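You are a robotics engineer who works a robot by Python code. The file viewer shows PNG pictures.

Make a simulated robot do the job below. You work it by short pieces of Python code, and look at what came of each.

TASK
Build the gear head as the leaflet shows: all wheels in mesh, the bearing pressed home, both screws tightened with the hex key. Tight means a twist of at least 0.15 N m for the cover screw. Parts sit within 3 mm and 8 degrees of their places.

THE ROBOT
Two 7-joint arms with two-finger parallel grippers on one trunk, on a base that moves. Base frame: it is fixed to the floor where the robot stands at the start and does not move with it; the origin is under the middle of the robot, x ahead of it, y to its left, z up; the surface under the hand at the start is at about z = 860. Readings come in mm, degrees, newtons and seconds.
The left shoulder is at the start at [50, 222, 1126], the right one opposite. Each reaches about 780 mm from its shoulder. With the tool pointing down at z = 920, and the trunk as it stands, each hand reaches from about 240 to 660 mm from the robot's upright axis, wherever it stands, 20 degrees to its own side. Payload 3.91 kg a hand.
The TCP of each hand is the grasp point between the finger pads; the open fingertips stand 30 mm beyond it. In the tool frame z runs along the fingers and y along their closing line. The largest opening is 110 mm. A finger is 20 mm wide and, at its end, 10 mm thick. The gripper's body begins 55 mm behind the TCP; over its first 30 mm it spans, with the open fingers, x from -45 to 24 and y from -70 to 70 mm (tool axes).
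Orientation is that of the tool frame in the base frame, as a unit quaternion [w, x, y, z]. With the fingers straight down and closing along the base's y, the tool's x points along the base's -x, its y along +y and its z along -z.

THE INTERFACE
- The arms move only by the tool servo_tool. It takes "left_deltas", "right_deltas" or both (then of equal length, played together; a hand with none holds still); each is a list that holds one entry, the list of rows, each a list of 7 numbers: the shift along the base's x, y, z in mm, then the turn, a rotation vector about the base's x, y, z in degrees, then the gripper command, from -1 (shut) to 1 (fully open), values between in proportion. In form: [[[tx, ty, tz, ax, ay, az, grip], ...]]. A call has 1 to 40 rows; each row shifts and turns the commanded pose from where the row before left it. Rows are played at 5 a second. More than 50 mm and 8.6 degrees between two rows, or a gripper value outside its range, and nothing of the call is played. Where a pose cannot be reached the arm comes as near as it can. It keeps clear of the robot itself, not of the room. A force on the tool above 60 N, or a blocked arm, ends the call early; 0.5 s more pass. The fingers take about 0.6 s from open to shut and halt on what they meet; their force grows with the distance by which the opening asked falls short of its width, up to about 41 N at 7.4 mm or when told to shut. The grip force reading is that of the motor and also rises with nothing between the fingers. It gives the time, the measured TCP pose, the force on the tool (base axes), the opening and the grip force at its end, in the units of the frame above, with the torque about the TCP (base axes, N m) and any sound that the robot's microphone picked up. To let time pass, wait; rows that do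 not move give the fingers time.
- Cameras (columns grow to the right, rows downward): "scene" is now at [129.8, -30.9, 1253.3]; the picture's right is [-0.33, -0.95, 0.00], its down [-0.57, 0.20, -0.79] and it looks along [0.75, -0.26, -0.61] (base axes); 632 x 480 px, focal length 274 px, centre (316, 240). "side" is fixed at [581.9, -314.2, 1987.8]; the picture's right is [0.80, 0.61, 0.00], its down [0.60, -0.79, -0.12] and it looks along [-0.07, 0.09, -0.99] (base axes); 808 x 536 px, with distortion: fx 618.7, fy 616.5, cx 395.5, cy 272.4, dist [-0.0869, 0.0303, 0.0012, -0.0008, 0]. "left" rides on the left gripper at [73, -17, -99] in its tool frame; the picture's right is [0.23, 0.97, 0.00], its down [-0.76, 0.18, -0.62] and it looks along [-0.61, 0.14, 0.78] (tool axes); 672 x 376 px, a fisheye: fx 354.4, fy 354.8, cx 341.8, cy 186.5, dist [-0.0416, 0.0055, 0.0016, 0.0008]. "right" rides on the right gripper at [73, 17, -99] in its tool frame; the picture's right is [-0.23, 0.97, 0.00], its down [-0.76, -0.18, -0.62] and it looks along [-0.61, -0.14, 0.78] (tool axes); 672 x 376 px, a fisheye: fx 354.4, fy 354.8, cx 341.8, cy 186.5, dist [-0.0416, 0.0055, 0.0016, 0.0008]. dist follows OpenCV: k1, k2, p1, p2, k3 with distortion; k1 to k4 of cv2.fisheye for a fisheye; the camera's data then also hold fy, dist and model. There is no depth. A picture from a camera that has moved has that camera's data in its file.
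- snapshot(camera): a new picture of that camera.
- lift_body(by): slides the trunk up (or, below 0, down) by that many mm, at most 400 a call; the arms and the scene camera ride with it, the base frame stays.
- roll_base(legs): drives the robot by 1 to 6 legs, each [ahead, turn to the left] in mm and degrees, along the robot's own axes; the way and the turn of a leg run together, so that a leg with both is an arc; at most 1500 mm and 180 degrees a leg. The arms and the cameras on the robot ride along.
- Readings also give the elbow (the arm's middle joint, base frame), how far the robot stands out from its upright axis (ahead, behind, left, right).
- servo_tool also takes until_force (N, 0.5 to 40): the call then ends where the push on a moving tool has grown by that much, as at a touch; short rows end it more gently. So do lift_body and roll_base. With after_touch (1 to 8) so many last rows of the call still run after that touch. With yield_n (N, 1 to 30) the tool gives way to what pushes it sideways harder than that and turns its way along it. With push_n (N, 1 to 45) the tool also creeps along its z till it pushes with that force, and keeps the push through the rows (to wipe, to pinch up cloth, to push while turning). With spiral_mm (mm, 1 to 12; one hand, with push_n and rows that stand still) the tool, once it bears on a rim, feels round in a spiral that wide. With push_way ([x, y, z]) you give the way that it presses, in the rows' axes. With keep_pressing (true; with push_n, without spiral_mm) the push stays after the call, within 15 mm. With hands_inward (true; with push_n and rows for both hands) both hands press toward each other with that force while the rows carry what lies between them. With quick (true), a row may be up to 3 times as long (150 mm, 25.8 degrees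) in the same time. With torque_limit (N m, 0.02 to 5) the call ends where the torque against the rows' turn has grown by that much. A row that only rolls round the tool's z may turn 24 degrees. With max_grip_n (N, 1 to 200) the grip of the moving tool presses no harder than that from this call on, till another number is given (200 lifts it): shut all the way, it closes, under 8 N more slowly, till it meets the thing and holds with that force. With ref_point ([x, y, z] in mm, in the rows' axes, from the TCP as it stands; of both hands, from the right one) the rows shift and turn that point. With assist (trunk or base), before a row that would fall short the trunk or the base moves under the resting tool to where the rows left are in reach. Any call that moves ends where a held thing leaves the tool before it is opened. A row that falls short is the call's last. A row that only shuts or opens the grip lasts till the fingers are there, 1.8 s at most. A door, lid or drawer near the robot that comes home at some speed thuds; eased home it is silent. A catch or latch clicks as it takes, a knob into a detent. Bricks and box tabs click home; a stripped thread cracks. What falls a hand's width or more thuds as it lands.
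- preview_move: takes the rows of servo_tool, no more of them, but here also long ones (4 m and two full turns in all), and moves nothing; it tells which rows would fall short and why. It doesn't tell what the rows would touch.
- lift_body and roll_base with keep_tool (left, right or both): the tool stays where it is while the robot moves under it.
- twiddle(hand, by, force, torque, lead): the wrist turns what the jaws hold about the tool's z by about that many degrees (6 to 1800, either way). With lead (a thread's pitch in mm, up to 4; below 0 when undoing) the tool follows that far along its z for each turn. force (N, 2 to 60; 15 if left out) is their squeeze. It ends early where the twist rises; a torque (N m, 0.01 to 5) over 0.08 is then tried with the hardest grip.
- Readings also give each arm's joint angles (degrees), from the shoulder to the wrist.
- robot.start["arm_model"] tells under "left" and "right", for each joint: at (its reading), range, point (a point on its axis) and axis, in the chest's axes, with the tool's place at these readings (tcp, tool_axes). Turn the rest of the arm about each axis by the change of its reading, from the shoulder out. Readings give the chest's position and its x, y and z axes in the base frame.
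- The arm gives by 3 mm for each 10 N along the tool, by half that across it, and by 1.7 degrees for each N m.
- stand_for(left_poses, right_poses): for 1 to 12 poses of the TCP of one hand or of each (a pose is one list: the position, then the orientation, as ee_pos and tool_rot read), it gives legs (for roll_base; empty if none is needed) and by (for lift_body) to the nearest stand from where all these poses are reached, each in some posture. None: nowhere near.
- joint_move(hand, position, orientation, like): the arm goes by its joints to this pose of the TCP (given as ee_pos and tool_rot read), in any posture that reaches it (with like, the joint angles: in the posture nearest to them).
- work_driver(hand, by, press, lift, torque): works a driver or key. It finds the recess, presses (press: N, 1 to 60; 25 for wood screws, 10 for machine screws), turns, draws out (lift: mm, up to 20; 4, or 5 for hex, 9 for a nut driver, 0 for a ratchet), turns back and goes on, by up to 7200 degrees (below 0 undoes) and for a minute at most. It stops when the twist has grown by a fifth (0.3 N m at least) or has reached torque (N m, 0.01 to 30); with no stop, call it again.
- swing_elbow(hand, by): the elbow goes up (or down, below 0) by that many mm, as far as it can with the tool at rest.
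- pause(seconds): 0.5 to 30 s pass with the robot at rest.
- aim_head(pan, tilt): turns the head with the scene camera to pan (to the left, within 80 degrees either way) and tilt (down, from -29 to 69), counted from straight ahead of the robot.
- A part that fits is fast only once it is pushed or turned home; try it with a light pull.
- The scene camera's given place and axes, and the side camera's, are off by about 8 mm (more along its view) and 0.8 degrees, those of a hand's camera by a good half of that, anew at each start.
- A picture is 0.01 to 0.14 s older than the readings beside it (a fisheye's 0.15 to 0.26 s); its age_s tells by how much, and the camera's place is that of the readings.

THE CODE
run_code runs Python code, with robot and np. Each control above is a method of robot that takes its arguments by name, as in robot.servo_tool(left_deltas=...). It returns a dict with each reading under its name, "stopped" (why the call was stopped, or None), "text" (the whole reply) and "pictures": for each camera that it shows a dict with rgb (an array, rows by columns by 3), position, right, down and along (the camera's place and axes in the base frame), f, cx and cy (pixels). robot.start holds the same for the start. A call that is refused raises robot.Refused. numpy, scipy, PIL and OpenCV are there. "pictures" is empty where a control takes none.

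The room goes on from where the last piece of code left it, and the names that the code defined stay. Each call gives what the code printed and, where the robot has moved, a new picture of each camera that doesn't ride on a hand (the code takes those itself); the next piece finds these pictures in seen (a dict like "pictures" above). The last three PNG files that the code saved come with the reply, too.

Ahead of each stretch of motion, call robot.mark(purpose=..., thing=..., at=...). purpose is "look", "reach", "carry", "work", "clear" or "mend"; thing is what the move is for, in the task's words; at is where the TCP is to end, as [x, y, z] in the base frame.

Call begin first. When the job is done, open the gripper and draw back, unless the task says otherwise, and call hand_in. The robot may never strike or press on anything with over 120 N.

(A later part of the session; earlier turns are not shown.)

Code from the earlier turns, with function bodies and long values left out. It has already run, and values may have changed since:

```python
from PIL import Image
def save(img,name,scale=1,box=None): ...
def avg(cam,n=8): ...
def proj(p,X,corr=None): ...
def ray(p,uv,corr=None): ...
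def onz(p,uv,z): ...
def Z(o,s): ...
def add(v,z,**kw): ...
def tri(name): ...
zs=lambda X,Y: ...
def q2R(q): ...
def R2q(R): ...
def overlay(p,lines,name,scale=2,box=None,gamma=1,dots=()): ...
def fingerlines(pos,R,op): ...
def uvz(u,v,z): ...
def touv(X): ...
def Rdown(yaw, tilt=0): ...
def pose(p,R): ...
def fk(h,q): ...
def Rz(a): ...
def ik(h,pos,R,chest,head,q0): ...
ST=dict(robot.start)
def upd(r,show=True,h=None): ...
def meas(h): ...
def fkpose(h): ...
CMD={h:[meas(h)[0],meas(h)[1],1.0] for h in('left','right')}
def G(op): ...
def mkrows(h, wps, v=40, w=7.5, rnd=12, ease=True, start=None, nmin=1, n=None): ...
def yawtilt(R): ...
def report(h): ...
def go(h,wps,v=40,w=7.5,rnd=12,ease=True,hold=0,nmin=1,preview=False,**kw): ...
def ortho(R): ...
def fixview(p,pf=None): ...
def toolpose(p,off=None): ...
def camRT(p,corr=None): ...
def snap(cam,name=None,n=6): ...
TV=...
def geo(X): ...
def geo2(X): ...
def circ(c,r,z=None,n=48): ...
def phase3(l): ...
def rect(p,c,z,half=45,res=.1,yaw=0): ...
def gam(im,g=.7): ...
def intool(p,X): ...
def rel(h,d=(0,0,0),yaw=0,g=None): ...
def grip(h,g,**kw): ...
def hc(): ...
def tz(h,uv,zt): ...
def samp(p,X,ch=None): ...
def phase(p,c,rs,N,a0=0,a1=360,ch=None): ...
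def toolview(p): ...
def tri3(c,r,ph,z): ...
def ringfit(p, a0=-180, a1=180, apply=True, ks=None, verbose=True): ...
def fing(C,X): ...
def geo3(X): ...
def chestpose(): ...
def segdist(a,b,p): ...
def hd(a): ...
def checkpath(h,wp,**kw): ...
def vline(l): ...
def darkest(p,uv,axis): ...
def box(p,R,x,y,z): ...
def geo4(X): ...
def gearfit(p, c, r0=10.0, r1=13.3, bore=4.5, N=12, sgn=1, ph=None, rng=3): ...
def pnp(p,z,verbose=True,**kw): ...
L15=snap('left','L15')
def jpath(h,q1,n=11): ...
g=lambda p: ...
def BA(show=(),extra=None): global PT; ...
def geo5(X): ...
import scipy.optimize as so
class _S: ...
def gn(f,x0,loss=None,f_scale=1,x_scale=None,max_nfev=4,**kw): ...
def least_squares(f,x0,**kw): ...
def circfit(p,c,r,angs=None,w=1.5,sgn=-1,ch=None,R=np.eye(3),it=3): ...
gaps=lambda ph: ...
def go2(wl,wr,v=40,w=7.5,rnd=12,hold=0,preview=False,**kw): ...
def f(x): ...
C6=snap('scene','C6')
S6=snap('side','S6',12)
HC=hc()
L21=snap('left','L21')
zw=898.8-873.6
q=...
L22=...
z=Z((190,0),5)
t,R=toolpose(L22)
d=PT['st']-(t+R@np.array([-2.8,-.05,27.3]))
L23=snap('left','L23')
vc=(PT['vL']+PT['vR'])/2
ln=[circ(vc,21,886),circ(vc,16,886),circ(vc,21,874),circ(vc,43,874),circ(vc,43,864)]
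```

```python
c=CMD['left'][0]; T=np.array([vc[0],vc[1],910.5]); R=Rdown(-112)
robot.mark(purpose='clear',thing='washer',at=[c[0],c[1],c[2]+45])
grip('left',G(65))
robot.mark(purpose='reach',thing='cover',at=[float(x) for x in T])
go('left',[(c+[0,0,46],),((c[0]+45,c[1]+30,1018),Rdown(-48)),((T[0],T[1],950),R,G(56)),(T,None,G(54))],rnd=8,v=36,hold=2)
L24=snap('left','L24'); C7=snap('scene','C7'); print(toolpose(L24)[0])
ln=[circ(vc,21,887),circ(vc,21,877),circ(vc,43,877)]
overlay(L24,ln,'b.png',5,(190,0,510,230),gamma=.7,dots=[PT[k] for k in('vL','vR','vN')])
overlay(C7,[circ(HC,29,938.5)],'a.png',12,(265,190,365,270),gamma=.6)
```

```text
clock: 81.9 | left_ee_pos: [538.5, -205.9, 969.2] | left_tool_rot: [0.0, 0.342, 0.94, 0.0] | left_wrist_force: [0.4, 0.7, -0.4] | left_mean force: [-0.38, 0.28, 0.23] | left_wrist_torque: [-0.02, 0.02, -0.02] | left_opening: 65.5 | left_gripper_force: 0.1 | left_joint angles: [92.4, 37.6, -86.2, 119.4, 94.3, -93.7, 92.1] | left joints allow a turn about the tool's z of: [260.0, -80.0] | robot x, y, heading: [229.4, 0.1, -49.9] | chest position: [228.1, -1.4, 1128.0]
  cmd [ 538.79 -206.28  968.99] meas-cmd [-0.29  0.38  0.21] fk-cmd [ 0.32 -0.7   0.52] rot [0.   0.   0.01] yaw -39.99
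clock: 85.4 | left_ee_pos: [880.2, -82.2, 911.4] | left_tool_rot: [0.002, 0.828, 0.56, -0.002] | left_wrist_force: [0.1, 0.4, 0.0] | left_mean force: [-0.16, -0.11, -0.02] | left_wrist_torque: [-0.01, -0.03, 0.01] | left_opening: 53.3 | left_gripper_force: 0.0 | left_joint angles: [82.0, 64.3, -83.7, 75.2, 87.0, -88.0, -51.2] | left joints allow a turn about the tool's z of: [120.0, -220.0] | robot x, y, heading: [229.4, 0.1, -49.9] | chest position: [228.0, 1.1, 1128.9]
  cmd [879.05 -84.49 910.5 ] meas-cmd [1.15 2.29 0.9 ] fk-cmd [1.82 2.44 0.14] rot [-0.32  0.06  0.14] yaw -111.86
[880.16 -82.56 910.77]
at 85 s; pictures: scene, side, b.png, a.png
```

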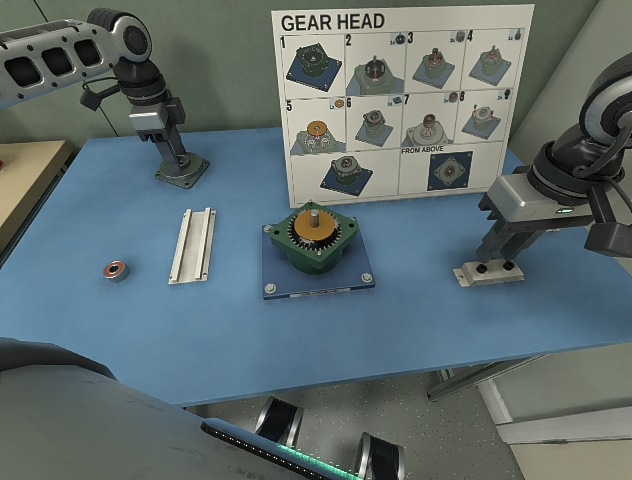

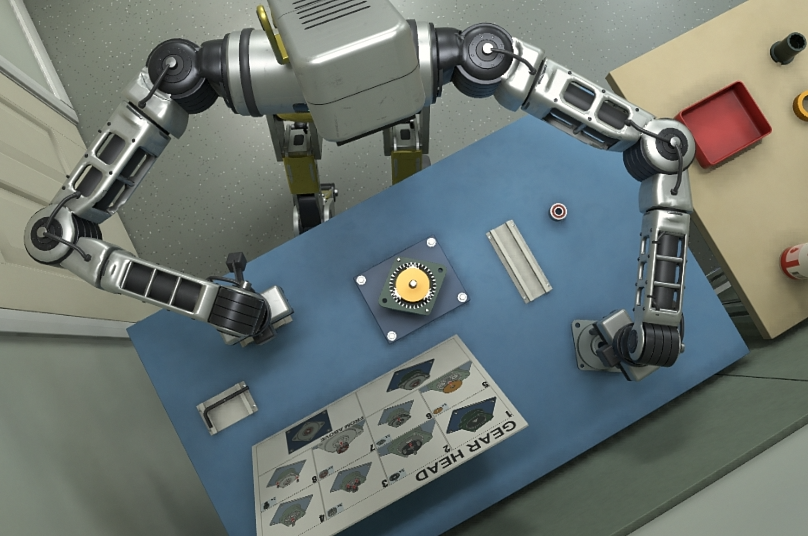

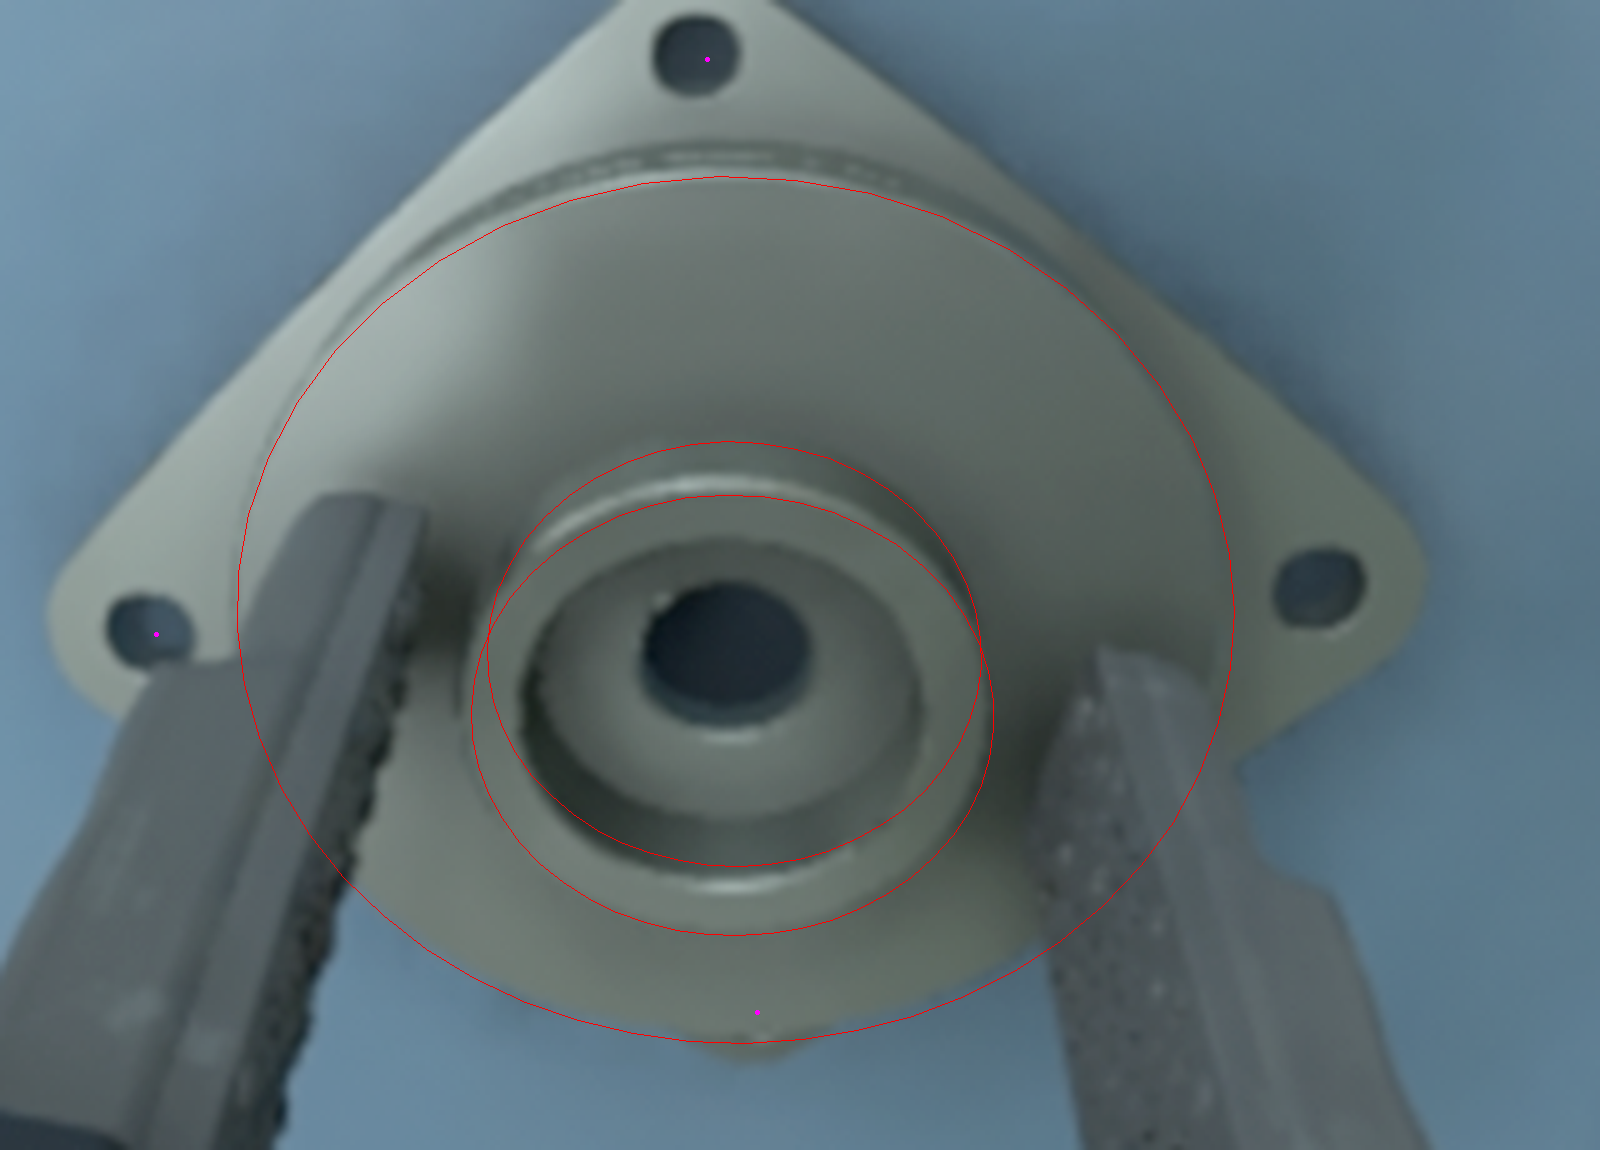

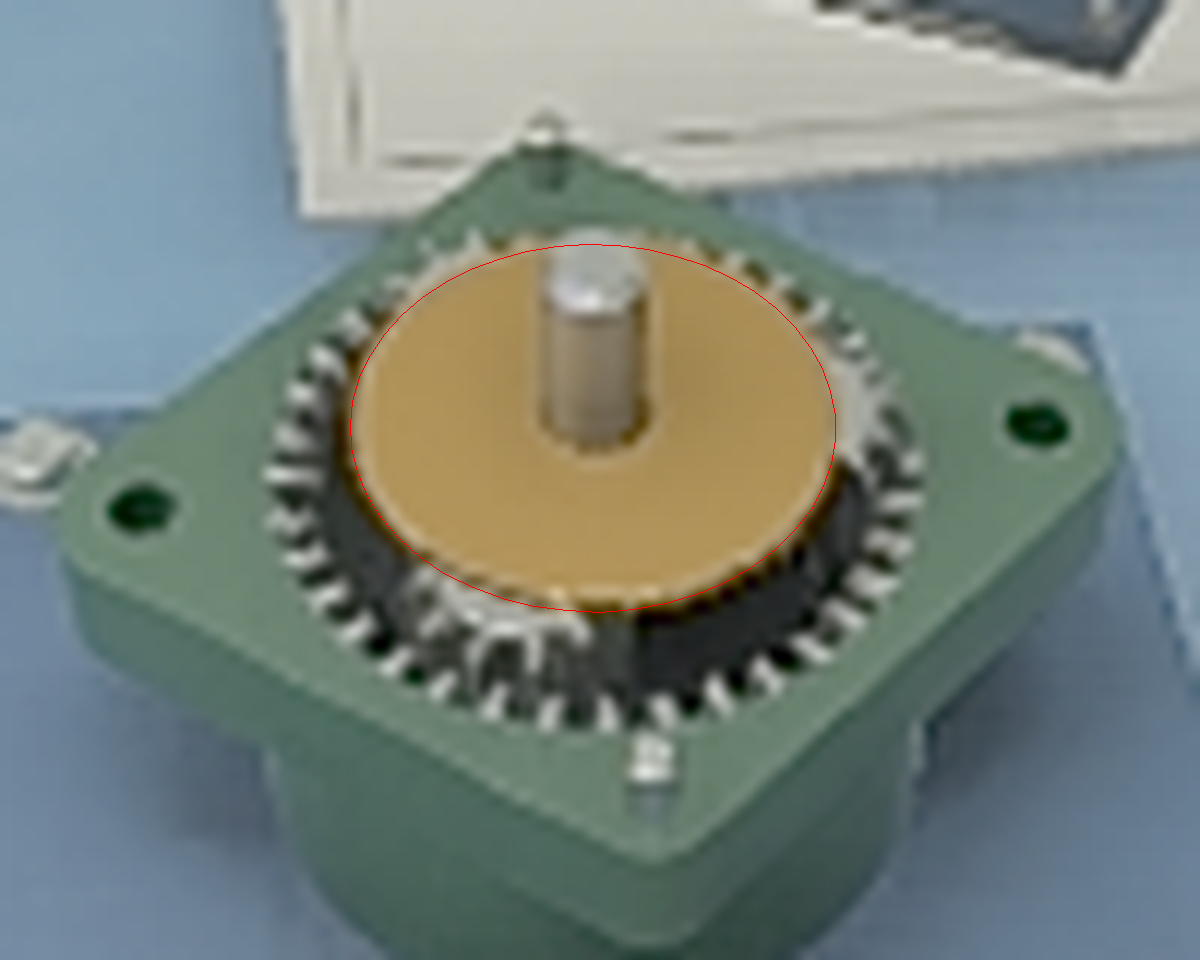

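```python
z=Z((190,0),5)
add('L24',z,vL=(696,56,.4),vN=(150,635,.4),vF=(1320,590,.4)); add('S0',Z((340,190),5),vF=(1410,880))
BA(['vL','vN','vF','vR'],geo4); vc=(PT['vN']+PT['vF'])/2; q=intool(L24,vc); print(q)
go('left',[rel('left',CMD['left'][1]@np.array([q[0],q[1],0])+[0,0,-3.5])],v=4,until_force=6)
grip('left',-1,max_grip_n=32)
L25=snap('left','L25'); print(toolpose(L25)[0])
overlay(L25,[],'b.png',5,(190,0,510,230),gamma=.7,dots=[PT[k] for k in('vL','vR','vN','vF')])
```

```text
rms 0.48 max 2.18
side [ 0.99  2.   -4.02  0.34  0.12  0.34] [2.48 3.19 1.24 0.17 0.13 0.08]
scene [-0.81  1.05 -2.6  -0.27  0.25 -0.4 ] [0.93 1.13 0.87 0.14 0.11 0.09]
left [ 1.12 -1.09  2.88 -0.54  0.2  -0.21] [0.27 0.29 0.34 0.1  0.08 0.07]
right [ 5.06  1.4   7.86 -0.41 -0.09 -0.11] [0.3  0.32 0.38 0.11 0.09 0.08]
L22 [-0.47  0.71  0.    0.    0.    0.02]
L24 [ 0.17 -0.15 -0.04 -0.   -0.   -0.  ]
  outlier R8 dN [ 0.18 -0.74]
vL [883.93 -34.52 865.11] [0.53 0.49 0.66]
vN [823.74 -78.32 865.11] [0.52 0.47 0.65]
vF [933.33 -90.21 864.89] [0.66 0.77 1.26]
vR [ 873.2  -133.92  865.11] [0.75 0.65 0.66]
[-1.9  -1.12 45.74]
clock: 86.1 | left_ee_pos: [878.9, -85.0, 907.0] | left_tool_rot: [0.002, 0.828, 0.56, -0.002] | left_wrist_force: [-0.6, 0.1, -0.5] | left_wrist_torque: [0.01, 0.02, 0.03] | left_opening: 53.3 | left_gripper_force: 0.0 | left_joint angles: [81.6, 64.2, -83.8, 75.6, 86.9, -87.6, -50.6] | left joints allow a turn about the tool's z of: [120.0, -220.0] | robot x, y, heading: [229.4, 0.1, -49.9] | chest position: [227.9, 1.2, 1128.9]
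  cmd [877.31 -85.83 907.  ] meas-cmd [1.59 0.83 0.  ] fk-cmd [1.3  2.33 0.26] rot [-0.32  0.06  0.14] yaw -111.86
clock: 86.9 | left_ee_pos: [879.2, -85.1, 906.5] | left_tool_rot: [0.002, 0.828, 0.56, -0.002] | left_wrist_force: [-0.3, 0.9, 0.3] | left_mean force: [-0.1, 0.17, 0.03] | left_wrist_torque: [-0.04, -0.06, -0.01] | left_opening: 41.2 | left_gripper_force: 33.1 | left_joint angles: [81.6, 64.1, -83.8, 75.4, 86.9, -87.6, -50.7] | left joints allow a turn about the tool's z of: [120.0, -220.0] | robot x, y, heading: [229.4, 0.1, -49.9] | chest position: [228.0, 1.1, 1128.9]
  cmd [877.31 -85.83 907.  ] meas-cmd [ 1.89  0.73 -0.5 ] fk-cmd [1.86 2.01 0.05] rot [-0.32  0.06  0.14] yaw -111.86
[878.97 -84.89 907.04]
at 87 s; pictures: scene, side, b.png
```

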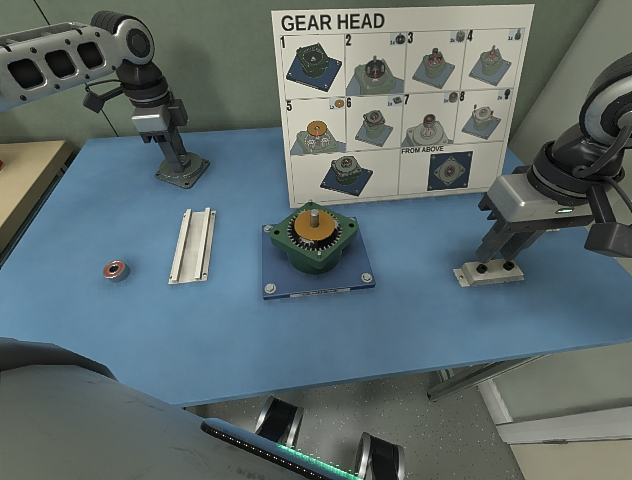

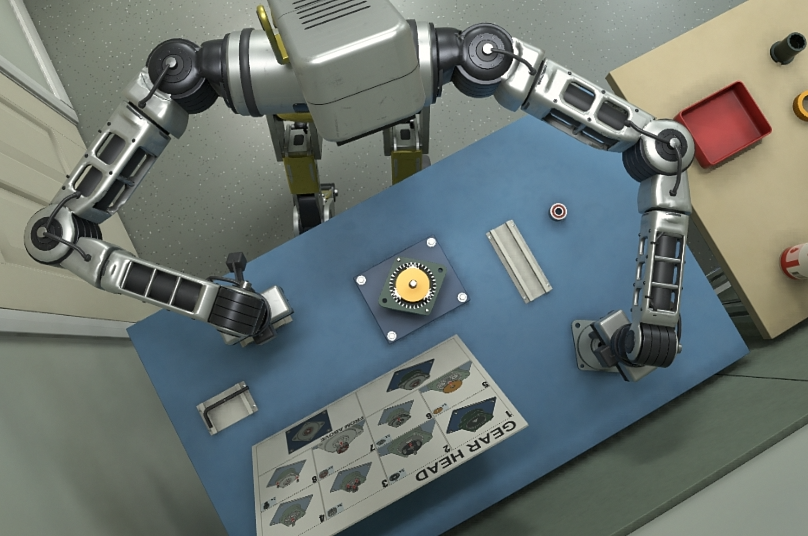

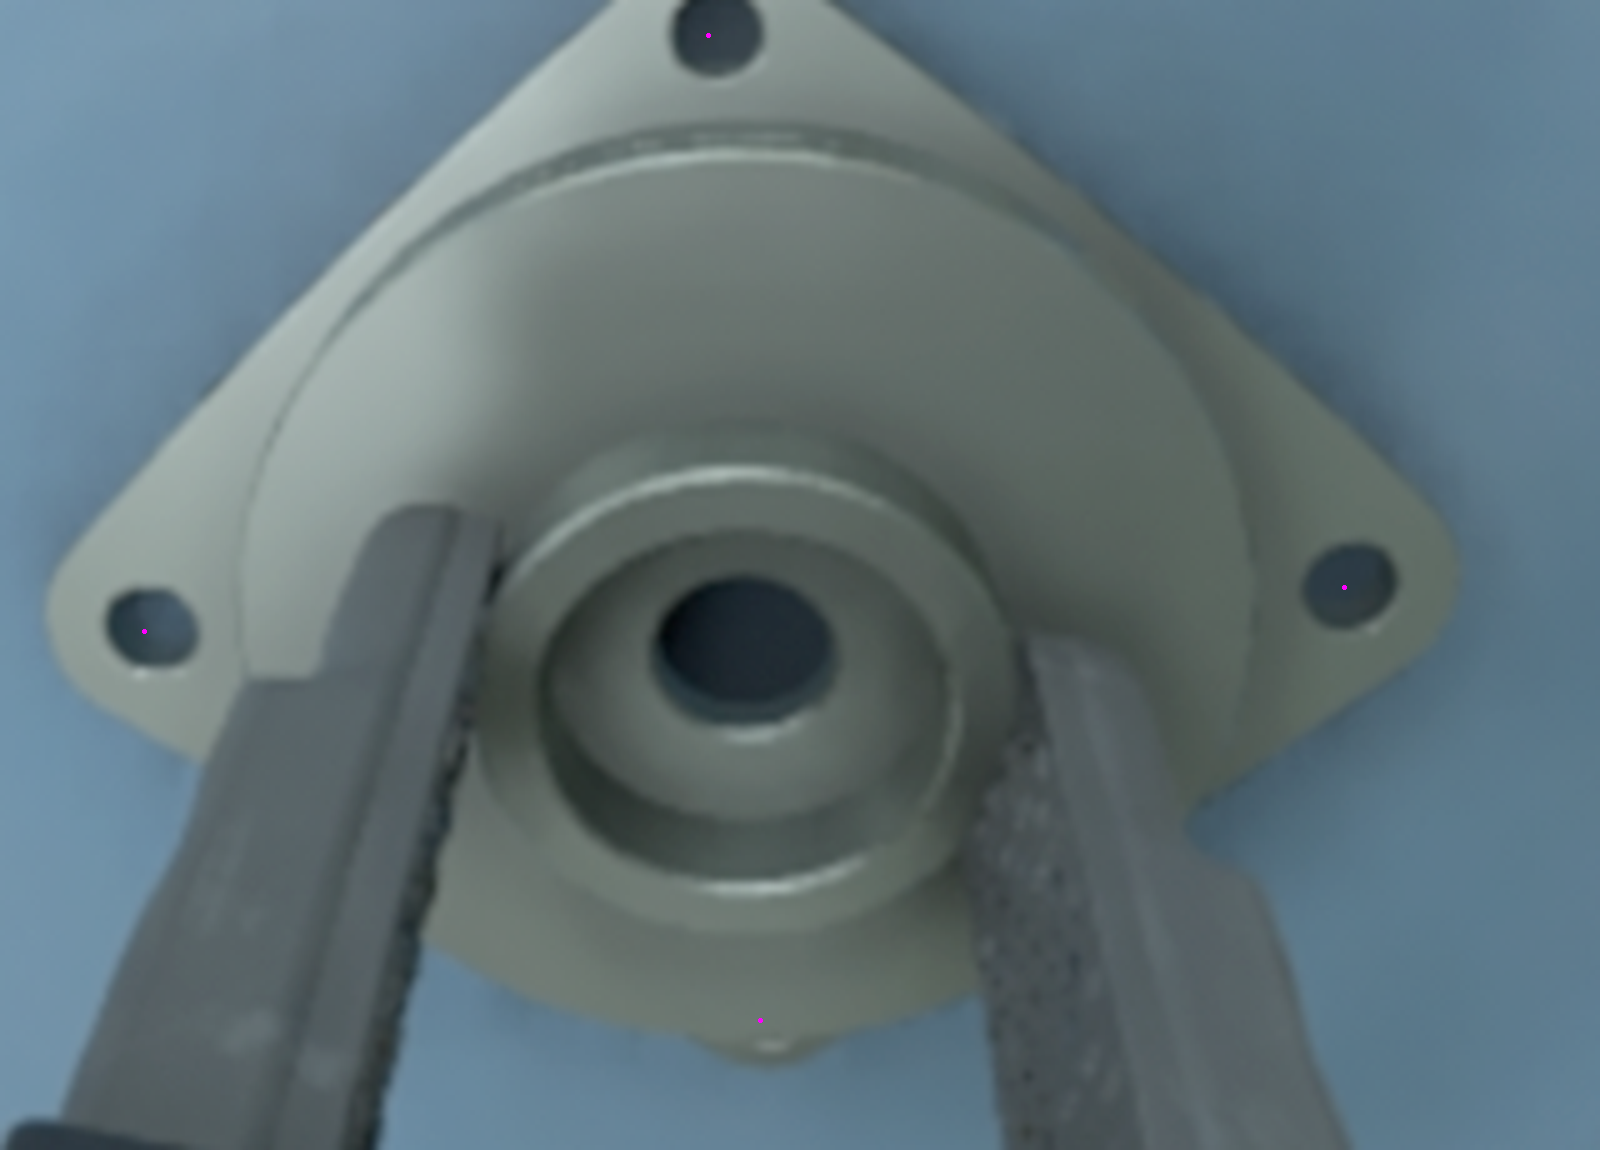

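```python
z=Z((190,0),5)
def coverfit(Q):
    f=lambda x:(proj(TV['left'],[x[:3]+50*hd(x[3]),x[:3]+55*hd(x[3]-90),x[:3]+55*hd(x[3]+90)])-np.array(Q)).ravel()
    s=so.least_squares(f,[0,0,42,-15.]); print(s.x,s.fun); return s.x
CV=coverfit([z(717,33),z(153,629),z(1350,587)]); HC=hc()
ax=np.degrees(np.arctan2(*(PT['hL']-PT['hR'])[1::-1]))+90; ax2=np.degrees(np.arctan2(*(PT['dN']-PT['dF'])[1::-1])); print(ax,ax2)
yaw=(ax+ax2)/2-180+CV[3]; R=Rdown(yaw); T=HC-R@np.array([CV[0],CV[1],0]); T[2]=1006
robot.mark(purpose='carry',thing='cover',at=[T[0],T[1],977])
c=CMD['left'][0]
go('left',[(c+[0,0,35],),(c+[-110,-10,120],Rdown(-88)),(T+[14,8,24],R),(T,R)],rnd=7,v=34,hold=2)
L26=snap('left','L26'); print(toolpose(L26)[0])
overlay(L26,[],'b.png',5,(190,0,510,230),gamma=.7,dots=[PT[k] for k in('hL','hR','dN','st','bFL','bFR')])
```

```text
[  0.89  -0.06  42.21 -15.72] [ 0.06  0.14 -0.12 -0.03  0.05 -0.11]
155.68581026310142 155.82588930426027
clock: 90.4 | left_ee_pos: [541.6, -205.8, 1006.7] | left_tool_rot: [0.001, 0.343, 0.939, -0.001] | left_wrist_force: [0.1, -0.1, -1.2] | left_mean force: [0.15, 0.25, -2.16] | left_wrist_torque: [0.01, 0.0, 0.03] | left_opening: 41.2 | left_gripper_force: 33.7 | left_joint angles: [97.7, 37.6, -84.5, 117.7, 100.1, -96.0, 90.9] | left joints allow a turn about the tool's z of: [260.0, -80.0] | robot x, y, heading: [229.4, 0.1, -49.9] | chest position: [226.5, 0.9, 1126.5]
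  cmd [ 541.53 -208.18 1006.  ] meas-cmd [0.07 2.38 0.7 ] fk-cmd [-0.61  2.46 -0.15] rot [-0.15 -0.07 -0.17] yaw -40.13
[ 541.51 -206.45 1006.12]
at 90 s; pictures: scene, side, b.png
```

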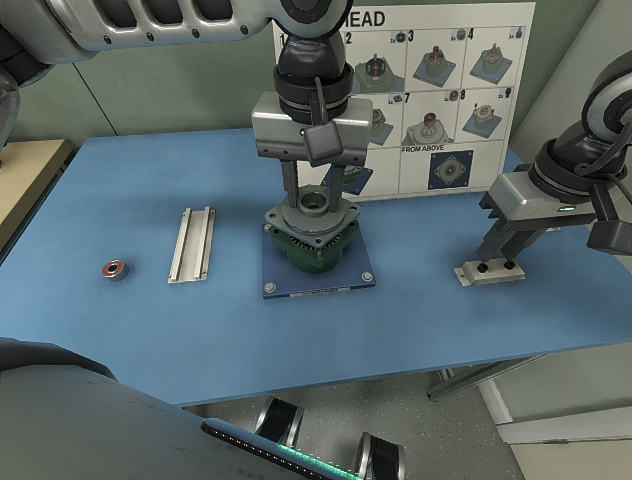

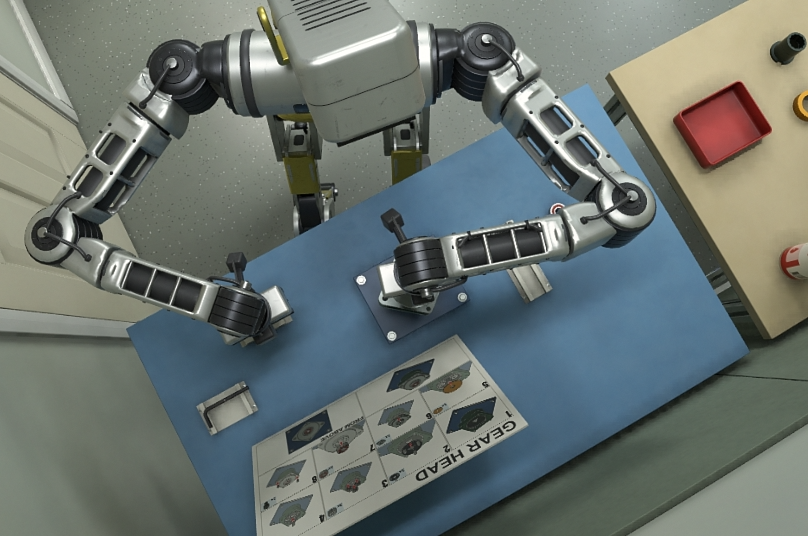

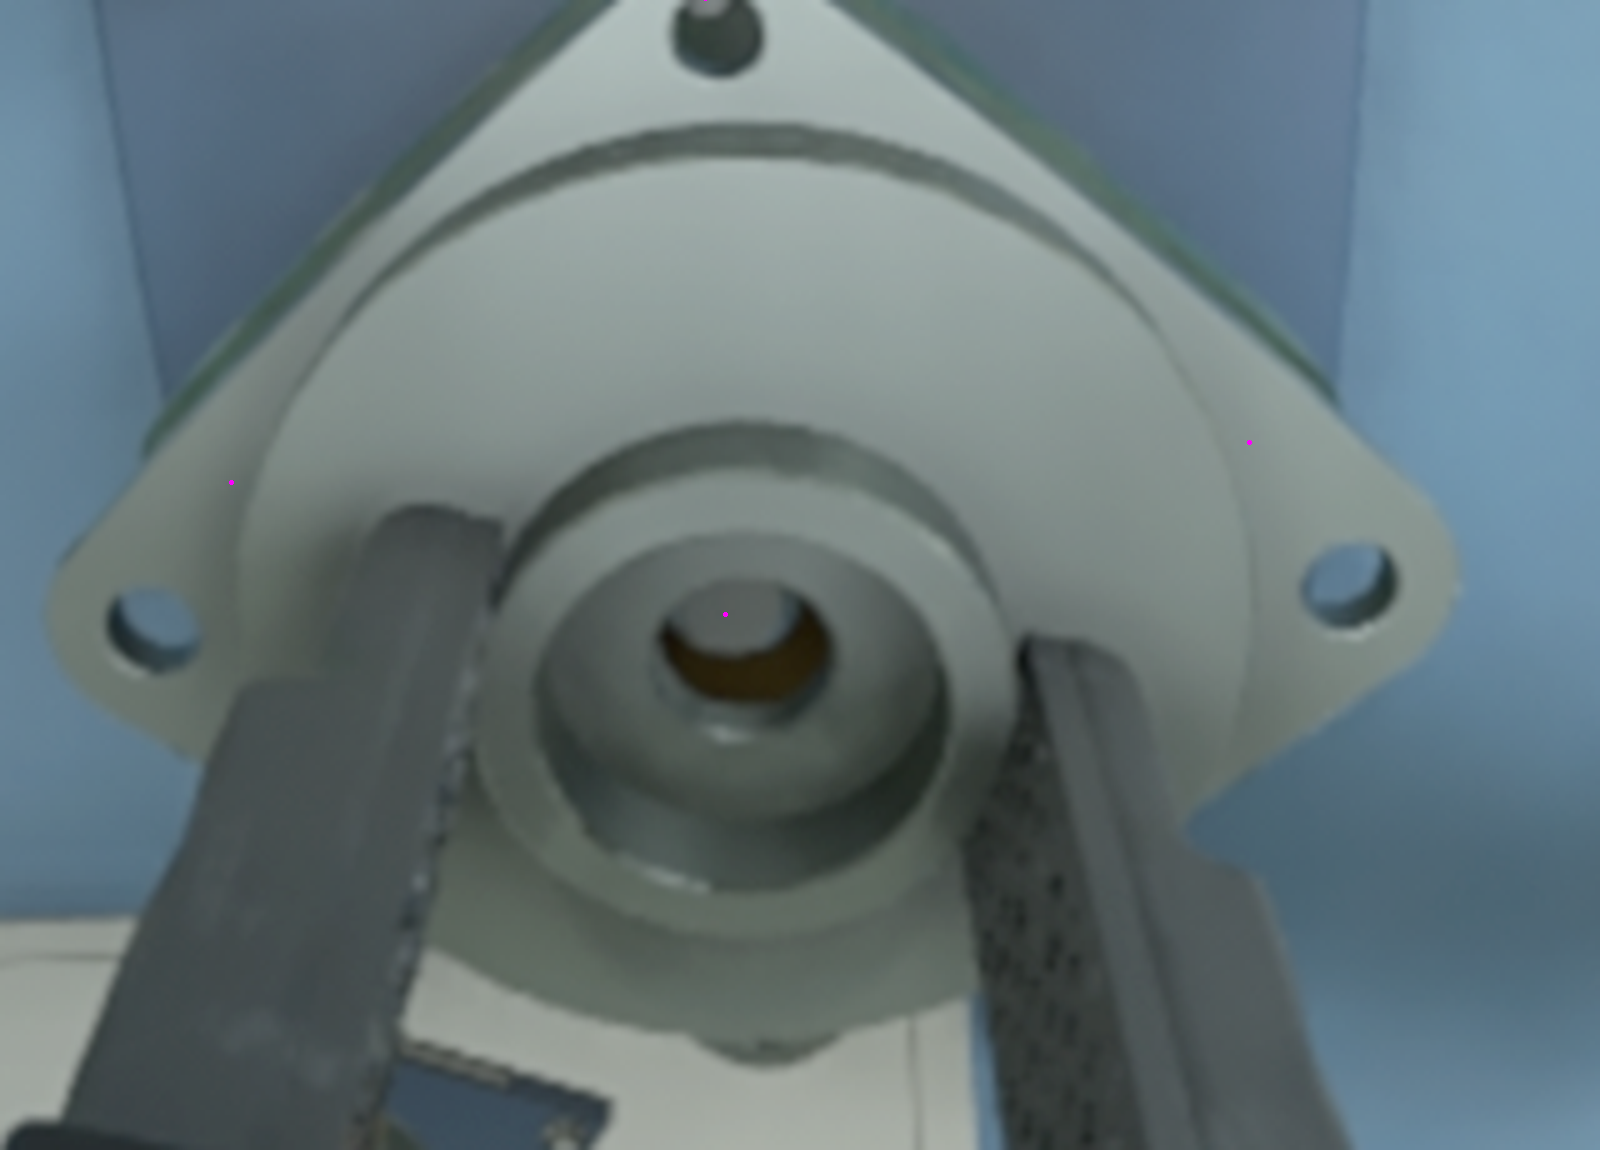

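```python
pnp(L26,Z((190,0),5),st=(730,607,.6),dN=(706,-8,.8)); t,R=toolpose(L26); d=HC-(t+R@CV[:3]); print(d); d[2]=0
go('left',[rel('left',d+[0,0,-3],.15),rel('left',d+[0,0,-32],.15)],v=3,rnd=0,until_force=8)
L27=snap('left','L27'); print(toolpose(L27)[0])
overlay(L27,[],'b.png',5,(190,0,510,230),gamma=.7,dots=[PT[k] for k in('hL','hR','dN','st','dF')])
```

```text
off [ 0.4  -0.51  0.22  0.   -0.   -0.02] res [-0.58  0.14  0.68  0.1 ] tool [ 541.91 -206.96 1006.35]
[ -0.41  -1.11 -34.19]
clock: 93.6 | left_ee_pos: [541.2, -207.6, 977.4] | left_tool_rot: [0.002, 0.342, 0.94, 0.0] | left_wrist_force: [-0.6, -0.1, 0.4] | left_wrist_torque: [0.02, -0.08, -0.01] | left_opening: 41.2 | left_gripper_force: 33.4 | left_joint angles: [94.6, 37.6, -86.6, 118.4, 96.0, -93.7, 91.1] | left joints allow a turn about the tool's z of: [260.0, -80.0] | robot x, y, heading: [229.4, 0.1, -49.9] | chest position: [226.3, 0.9, 1126.5] | stopped in row 13 (left hand): the force on the tool changed by as much as was asked; the commanded pose now lies on the row's line, as far along as the tool got
  cmd [ 541.12 -209.29  974.  ] meas-cmd [0.08 1.69 3.4 ] fk-cmd [-0.25  1.79  4.4 ] rot [-0.08 -0.22 -0.17] yaw -39.99
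STOPPED stopped in row 13 (left hand): the force on the tool changed by as much as was asked; the commanded pose now lies on the row's line, as far along as the tool got
[ 541.1  -208.43  978.25]
at 94 s; pictures: scene, side, b.png
```

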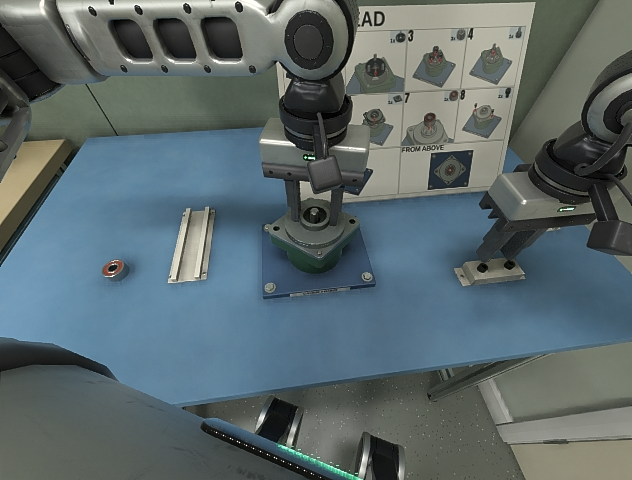

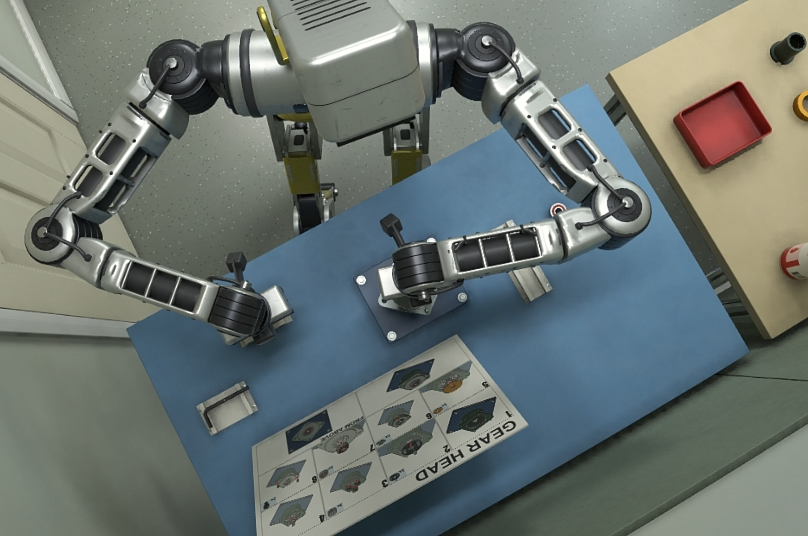

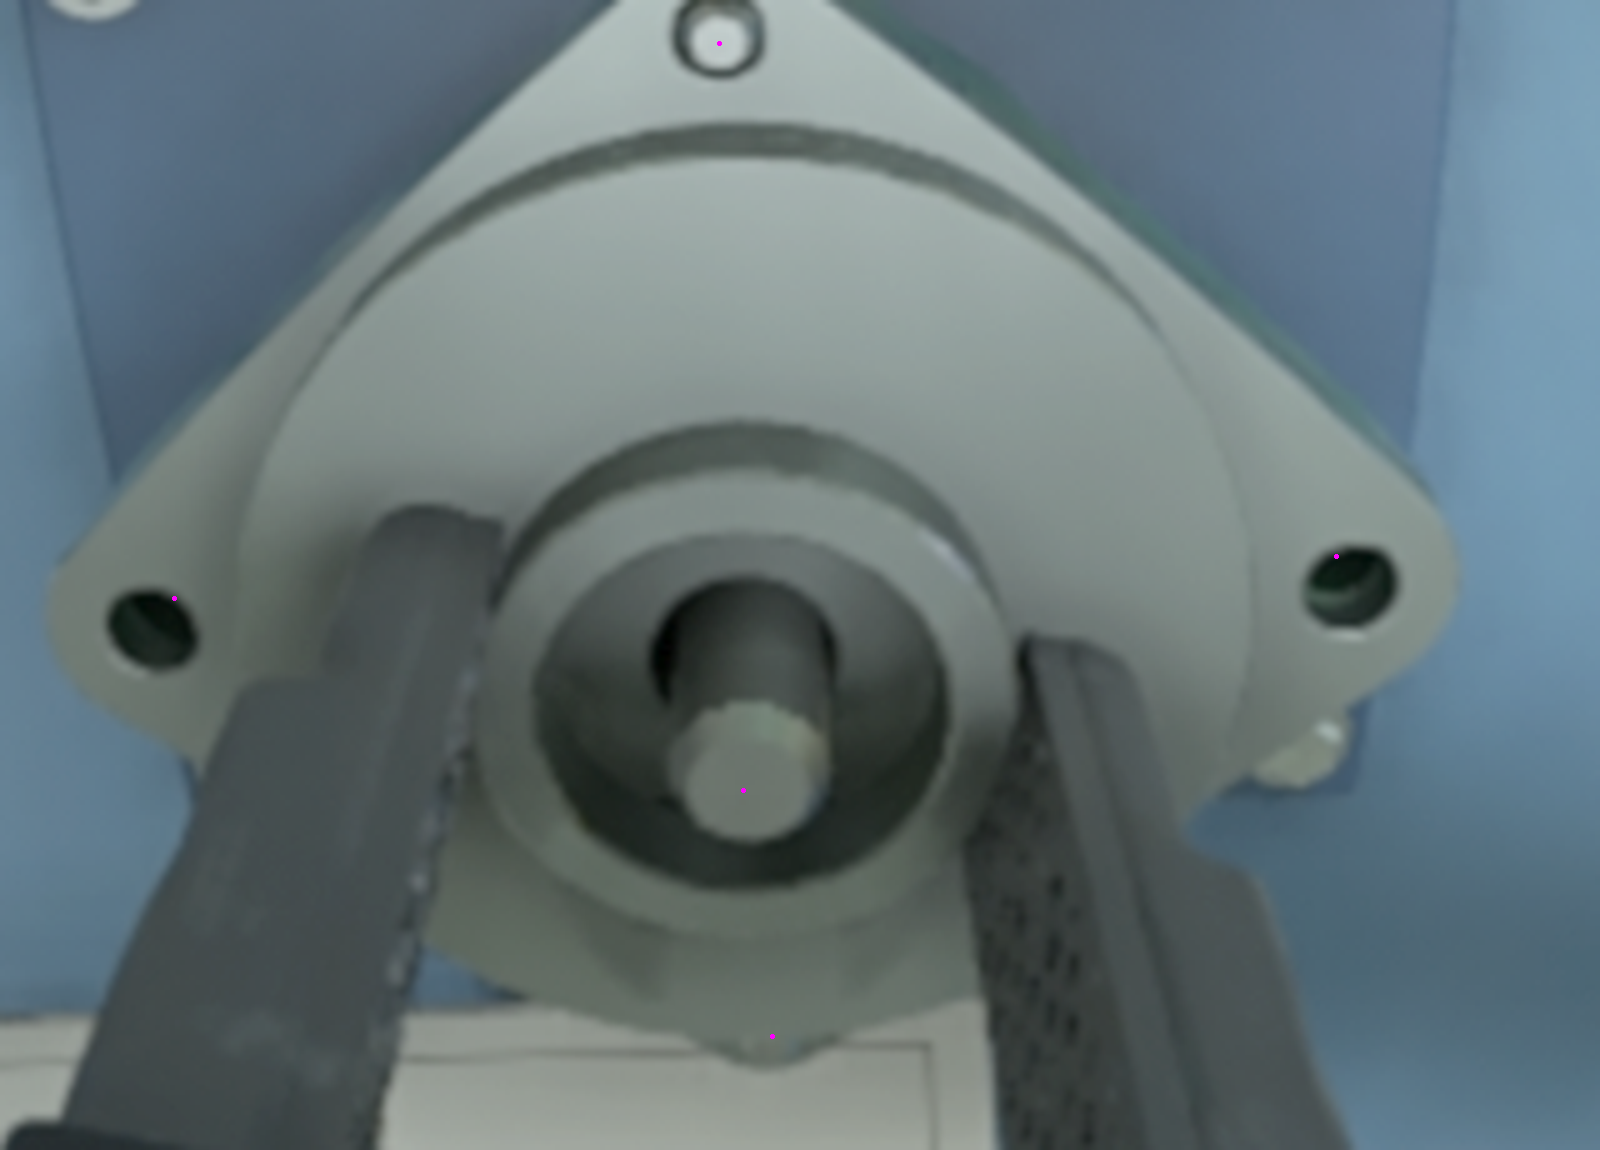

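```python
c=CMD['left'][0]; b_=PT['bear']; print(b_); T=np.array([b_[0],b_[1]-1,b_[2]+23.5]); R=Rdown(-40)
robot.mark(purpose='clear',thing='cover',at=[c[0],c[1],c[2]+35])
grip('left',G(50))
wp=[(c+[0,0,38],),((c[0]+25,c[1]+45,1018),),((T[0],T[1],945),R,G(46)),(T,None,G(44))]
go('left',wp,preview=True)
robot.mark(purpose='reach',thing='bearing',at=[float(x) for x in T])
go('left',wp,rnd=8,v=36,hold=2)
L28=snap('left','L28'); C8=snap('scene','C8'); S8=snap('side','S8',12); print(toolpose(L28)[0])
overlay(L28,[circ(b_,16)],'b.png',8,(270,60,430,200),gamma=.7,dots=[b_])
overlay(C8,[circ(HC,43,945),circ(HC,21,955)],'a.png',12,(265,190,365,270),gamma=.6)
overlay(S8,[],'c.png',12,(370,250,450,325),dots=[PT[k] for k in('st','dN','dF','hL','hR')])
```

```text
[672.18  72.06 875.06]
clock: 94.1 | left_ee_pos: [541.2, -207.6, 977.3] | left_tool_rot: [0.002, 0.338, 0.941, -0.001] | left_wrist_force: [-0.6, 0.1, 0.6] | left_mean force: [-0.1, 0.1, -0.34] | left_wrist_torque: [-0.02, -0.01, 0.06] | left_opening: 50.1 | left_gripper_force: 0.1 | left_joint angles: [94.6, 37.5, -86.6, 118.5, 95.9, -93.7, 91.6] | left joints allow a turn about the tool's z of: [260.0, -80.0] | robot x, y, heading: [229.4, 0.1, -49.9] | chest position: [226.4, 0.8, 1126.5]
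  cmd [ 541.04 -207.55  977.9 ] meas-cmd [ 0.16 -0.05 -0.6 ] fk-cmd [-0.73 -0.1   0.4 ] rot [-0.19 -0.18  0.3 ] yaw -39.52
12 every row is in reach
clock: 97.4 | left_ee_pos: [671.7, 71.4, 897.3] | left_tool_rot: [-0.002, 0.344, 0.939, 0.0] | left_wrist_force: [0.2, 0.3, -1.1] | left_mean force: [0.31, -0.1, -0.63] | left_wrist_torque: [0.01, -0.01, 0.03] | left_opening: 44.3 | left_gripper_force: 0.1 | left_joint angles: [84.3, 108.2, -95.3, 137.7, 83.4, -81.7, 39.7] | left joints allow a turn about the tool's z of: [210.0, -130.0] | robot x, y, heading: [229.4, 0.1, -49.9] | chest position: [226.4, 0.8, 1126.7]
  cmd [672.18  71.06 898.56] meas-cmd [-0.48  0.34 -1.26] fk-cmd [-0.81  0.14 -1.32] rot [ 0.08  0.22 -0.24] yaw -40.24
[671.67  70.79 896.87]
at 97 s; pictures: scene, side, b.png, a.png, c.png
```

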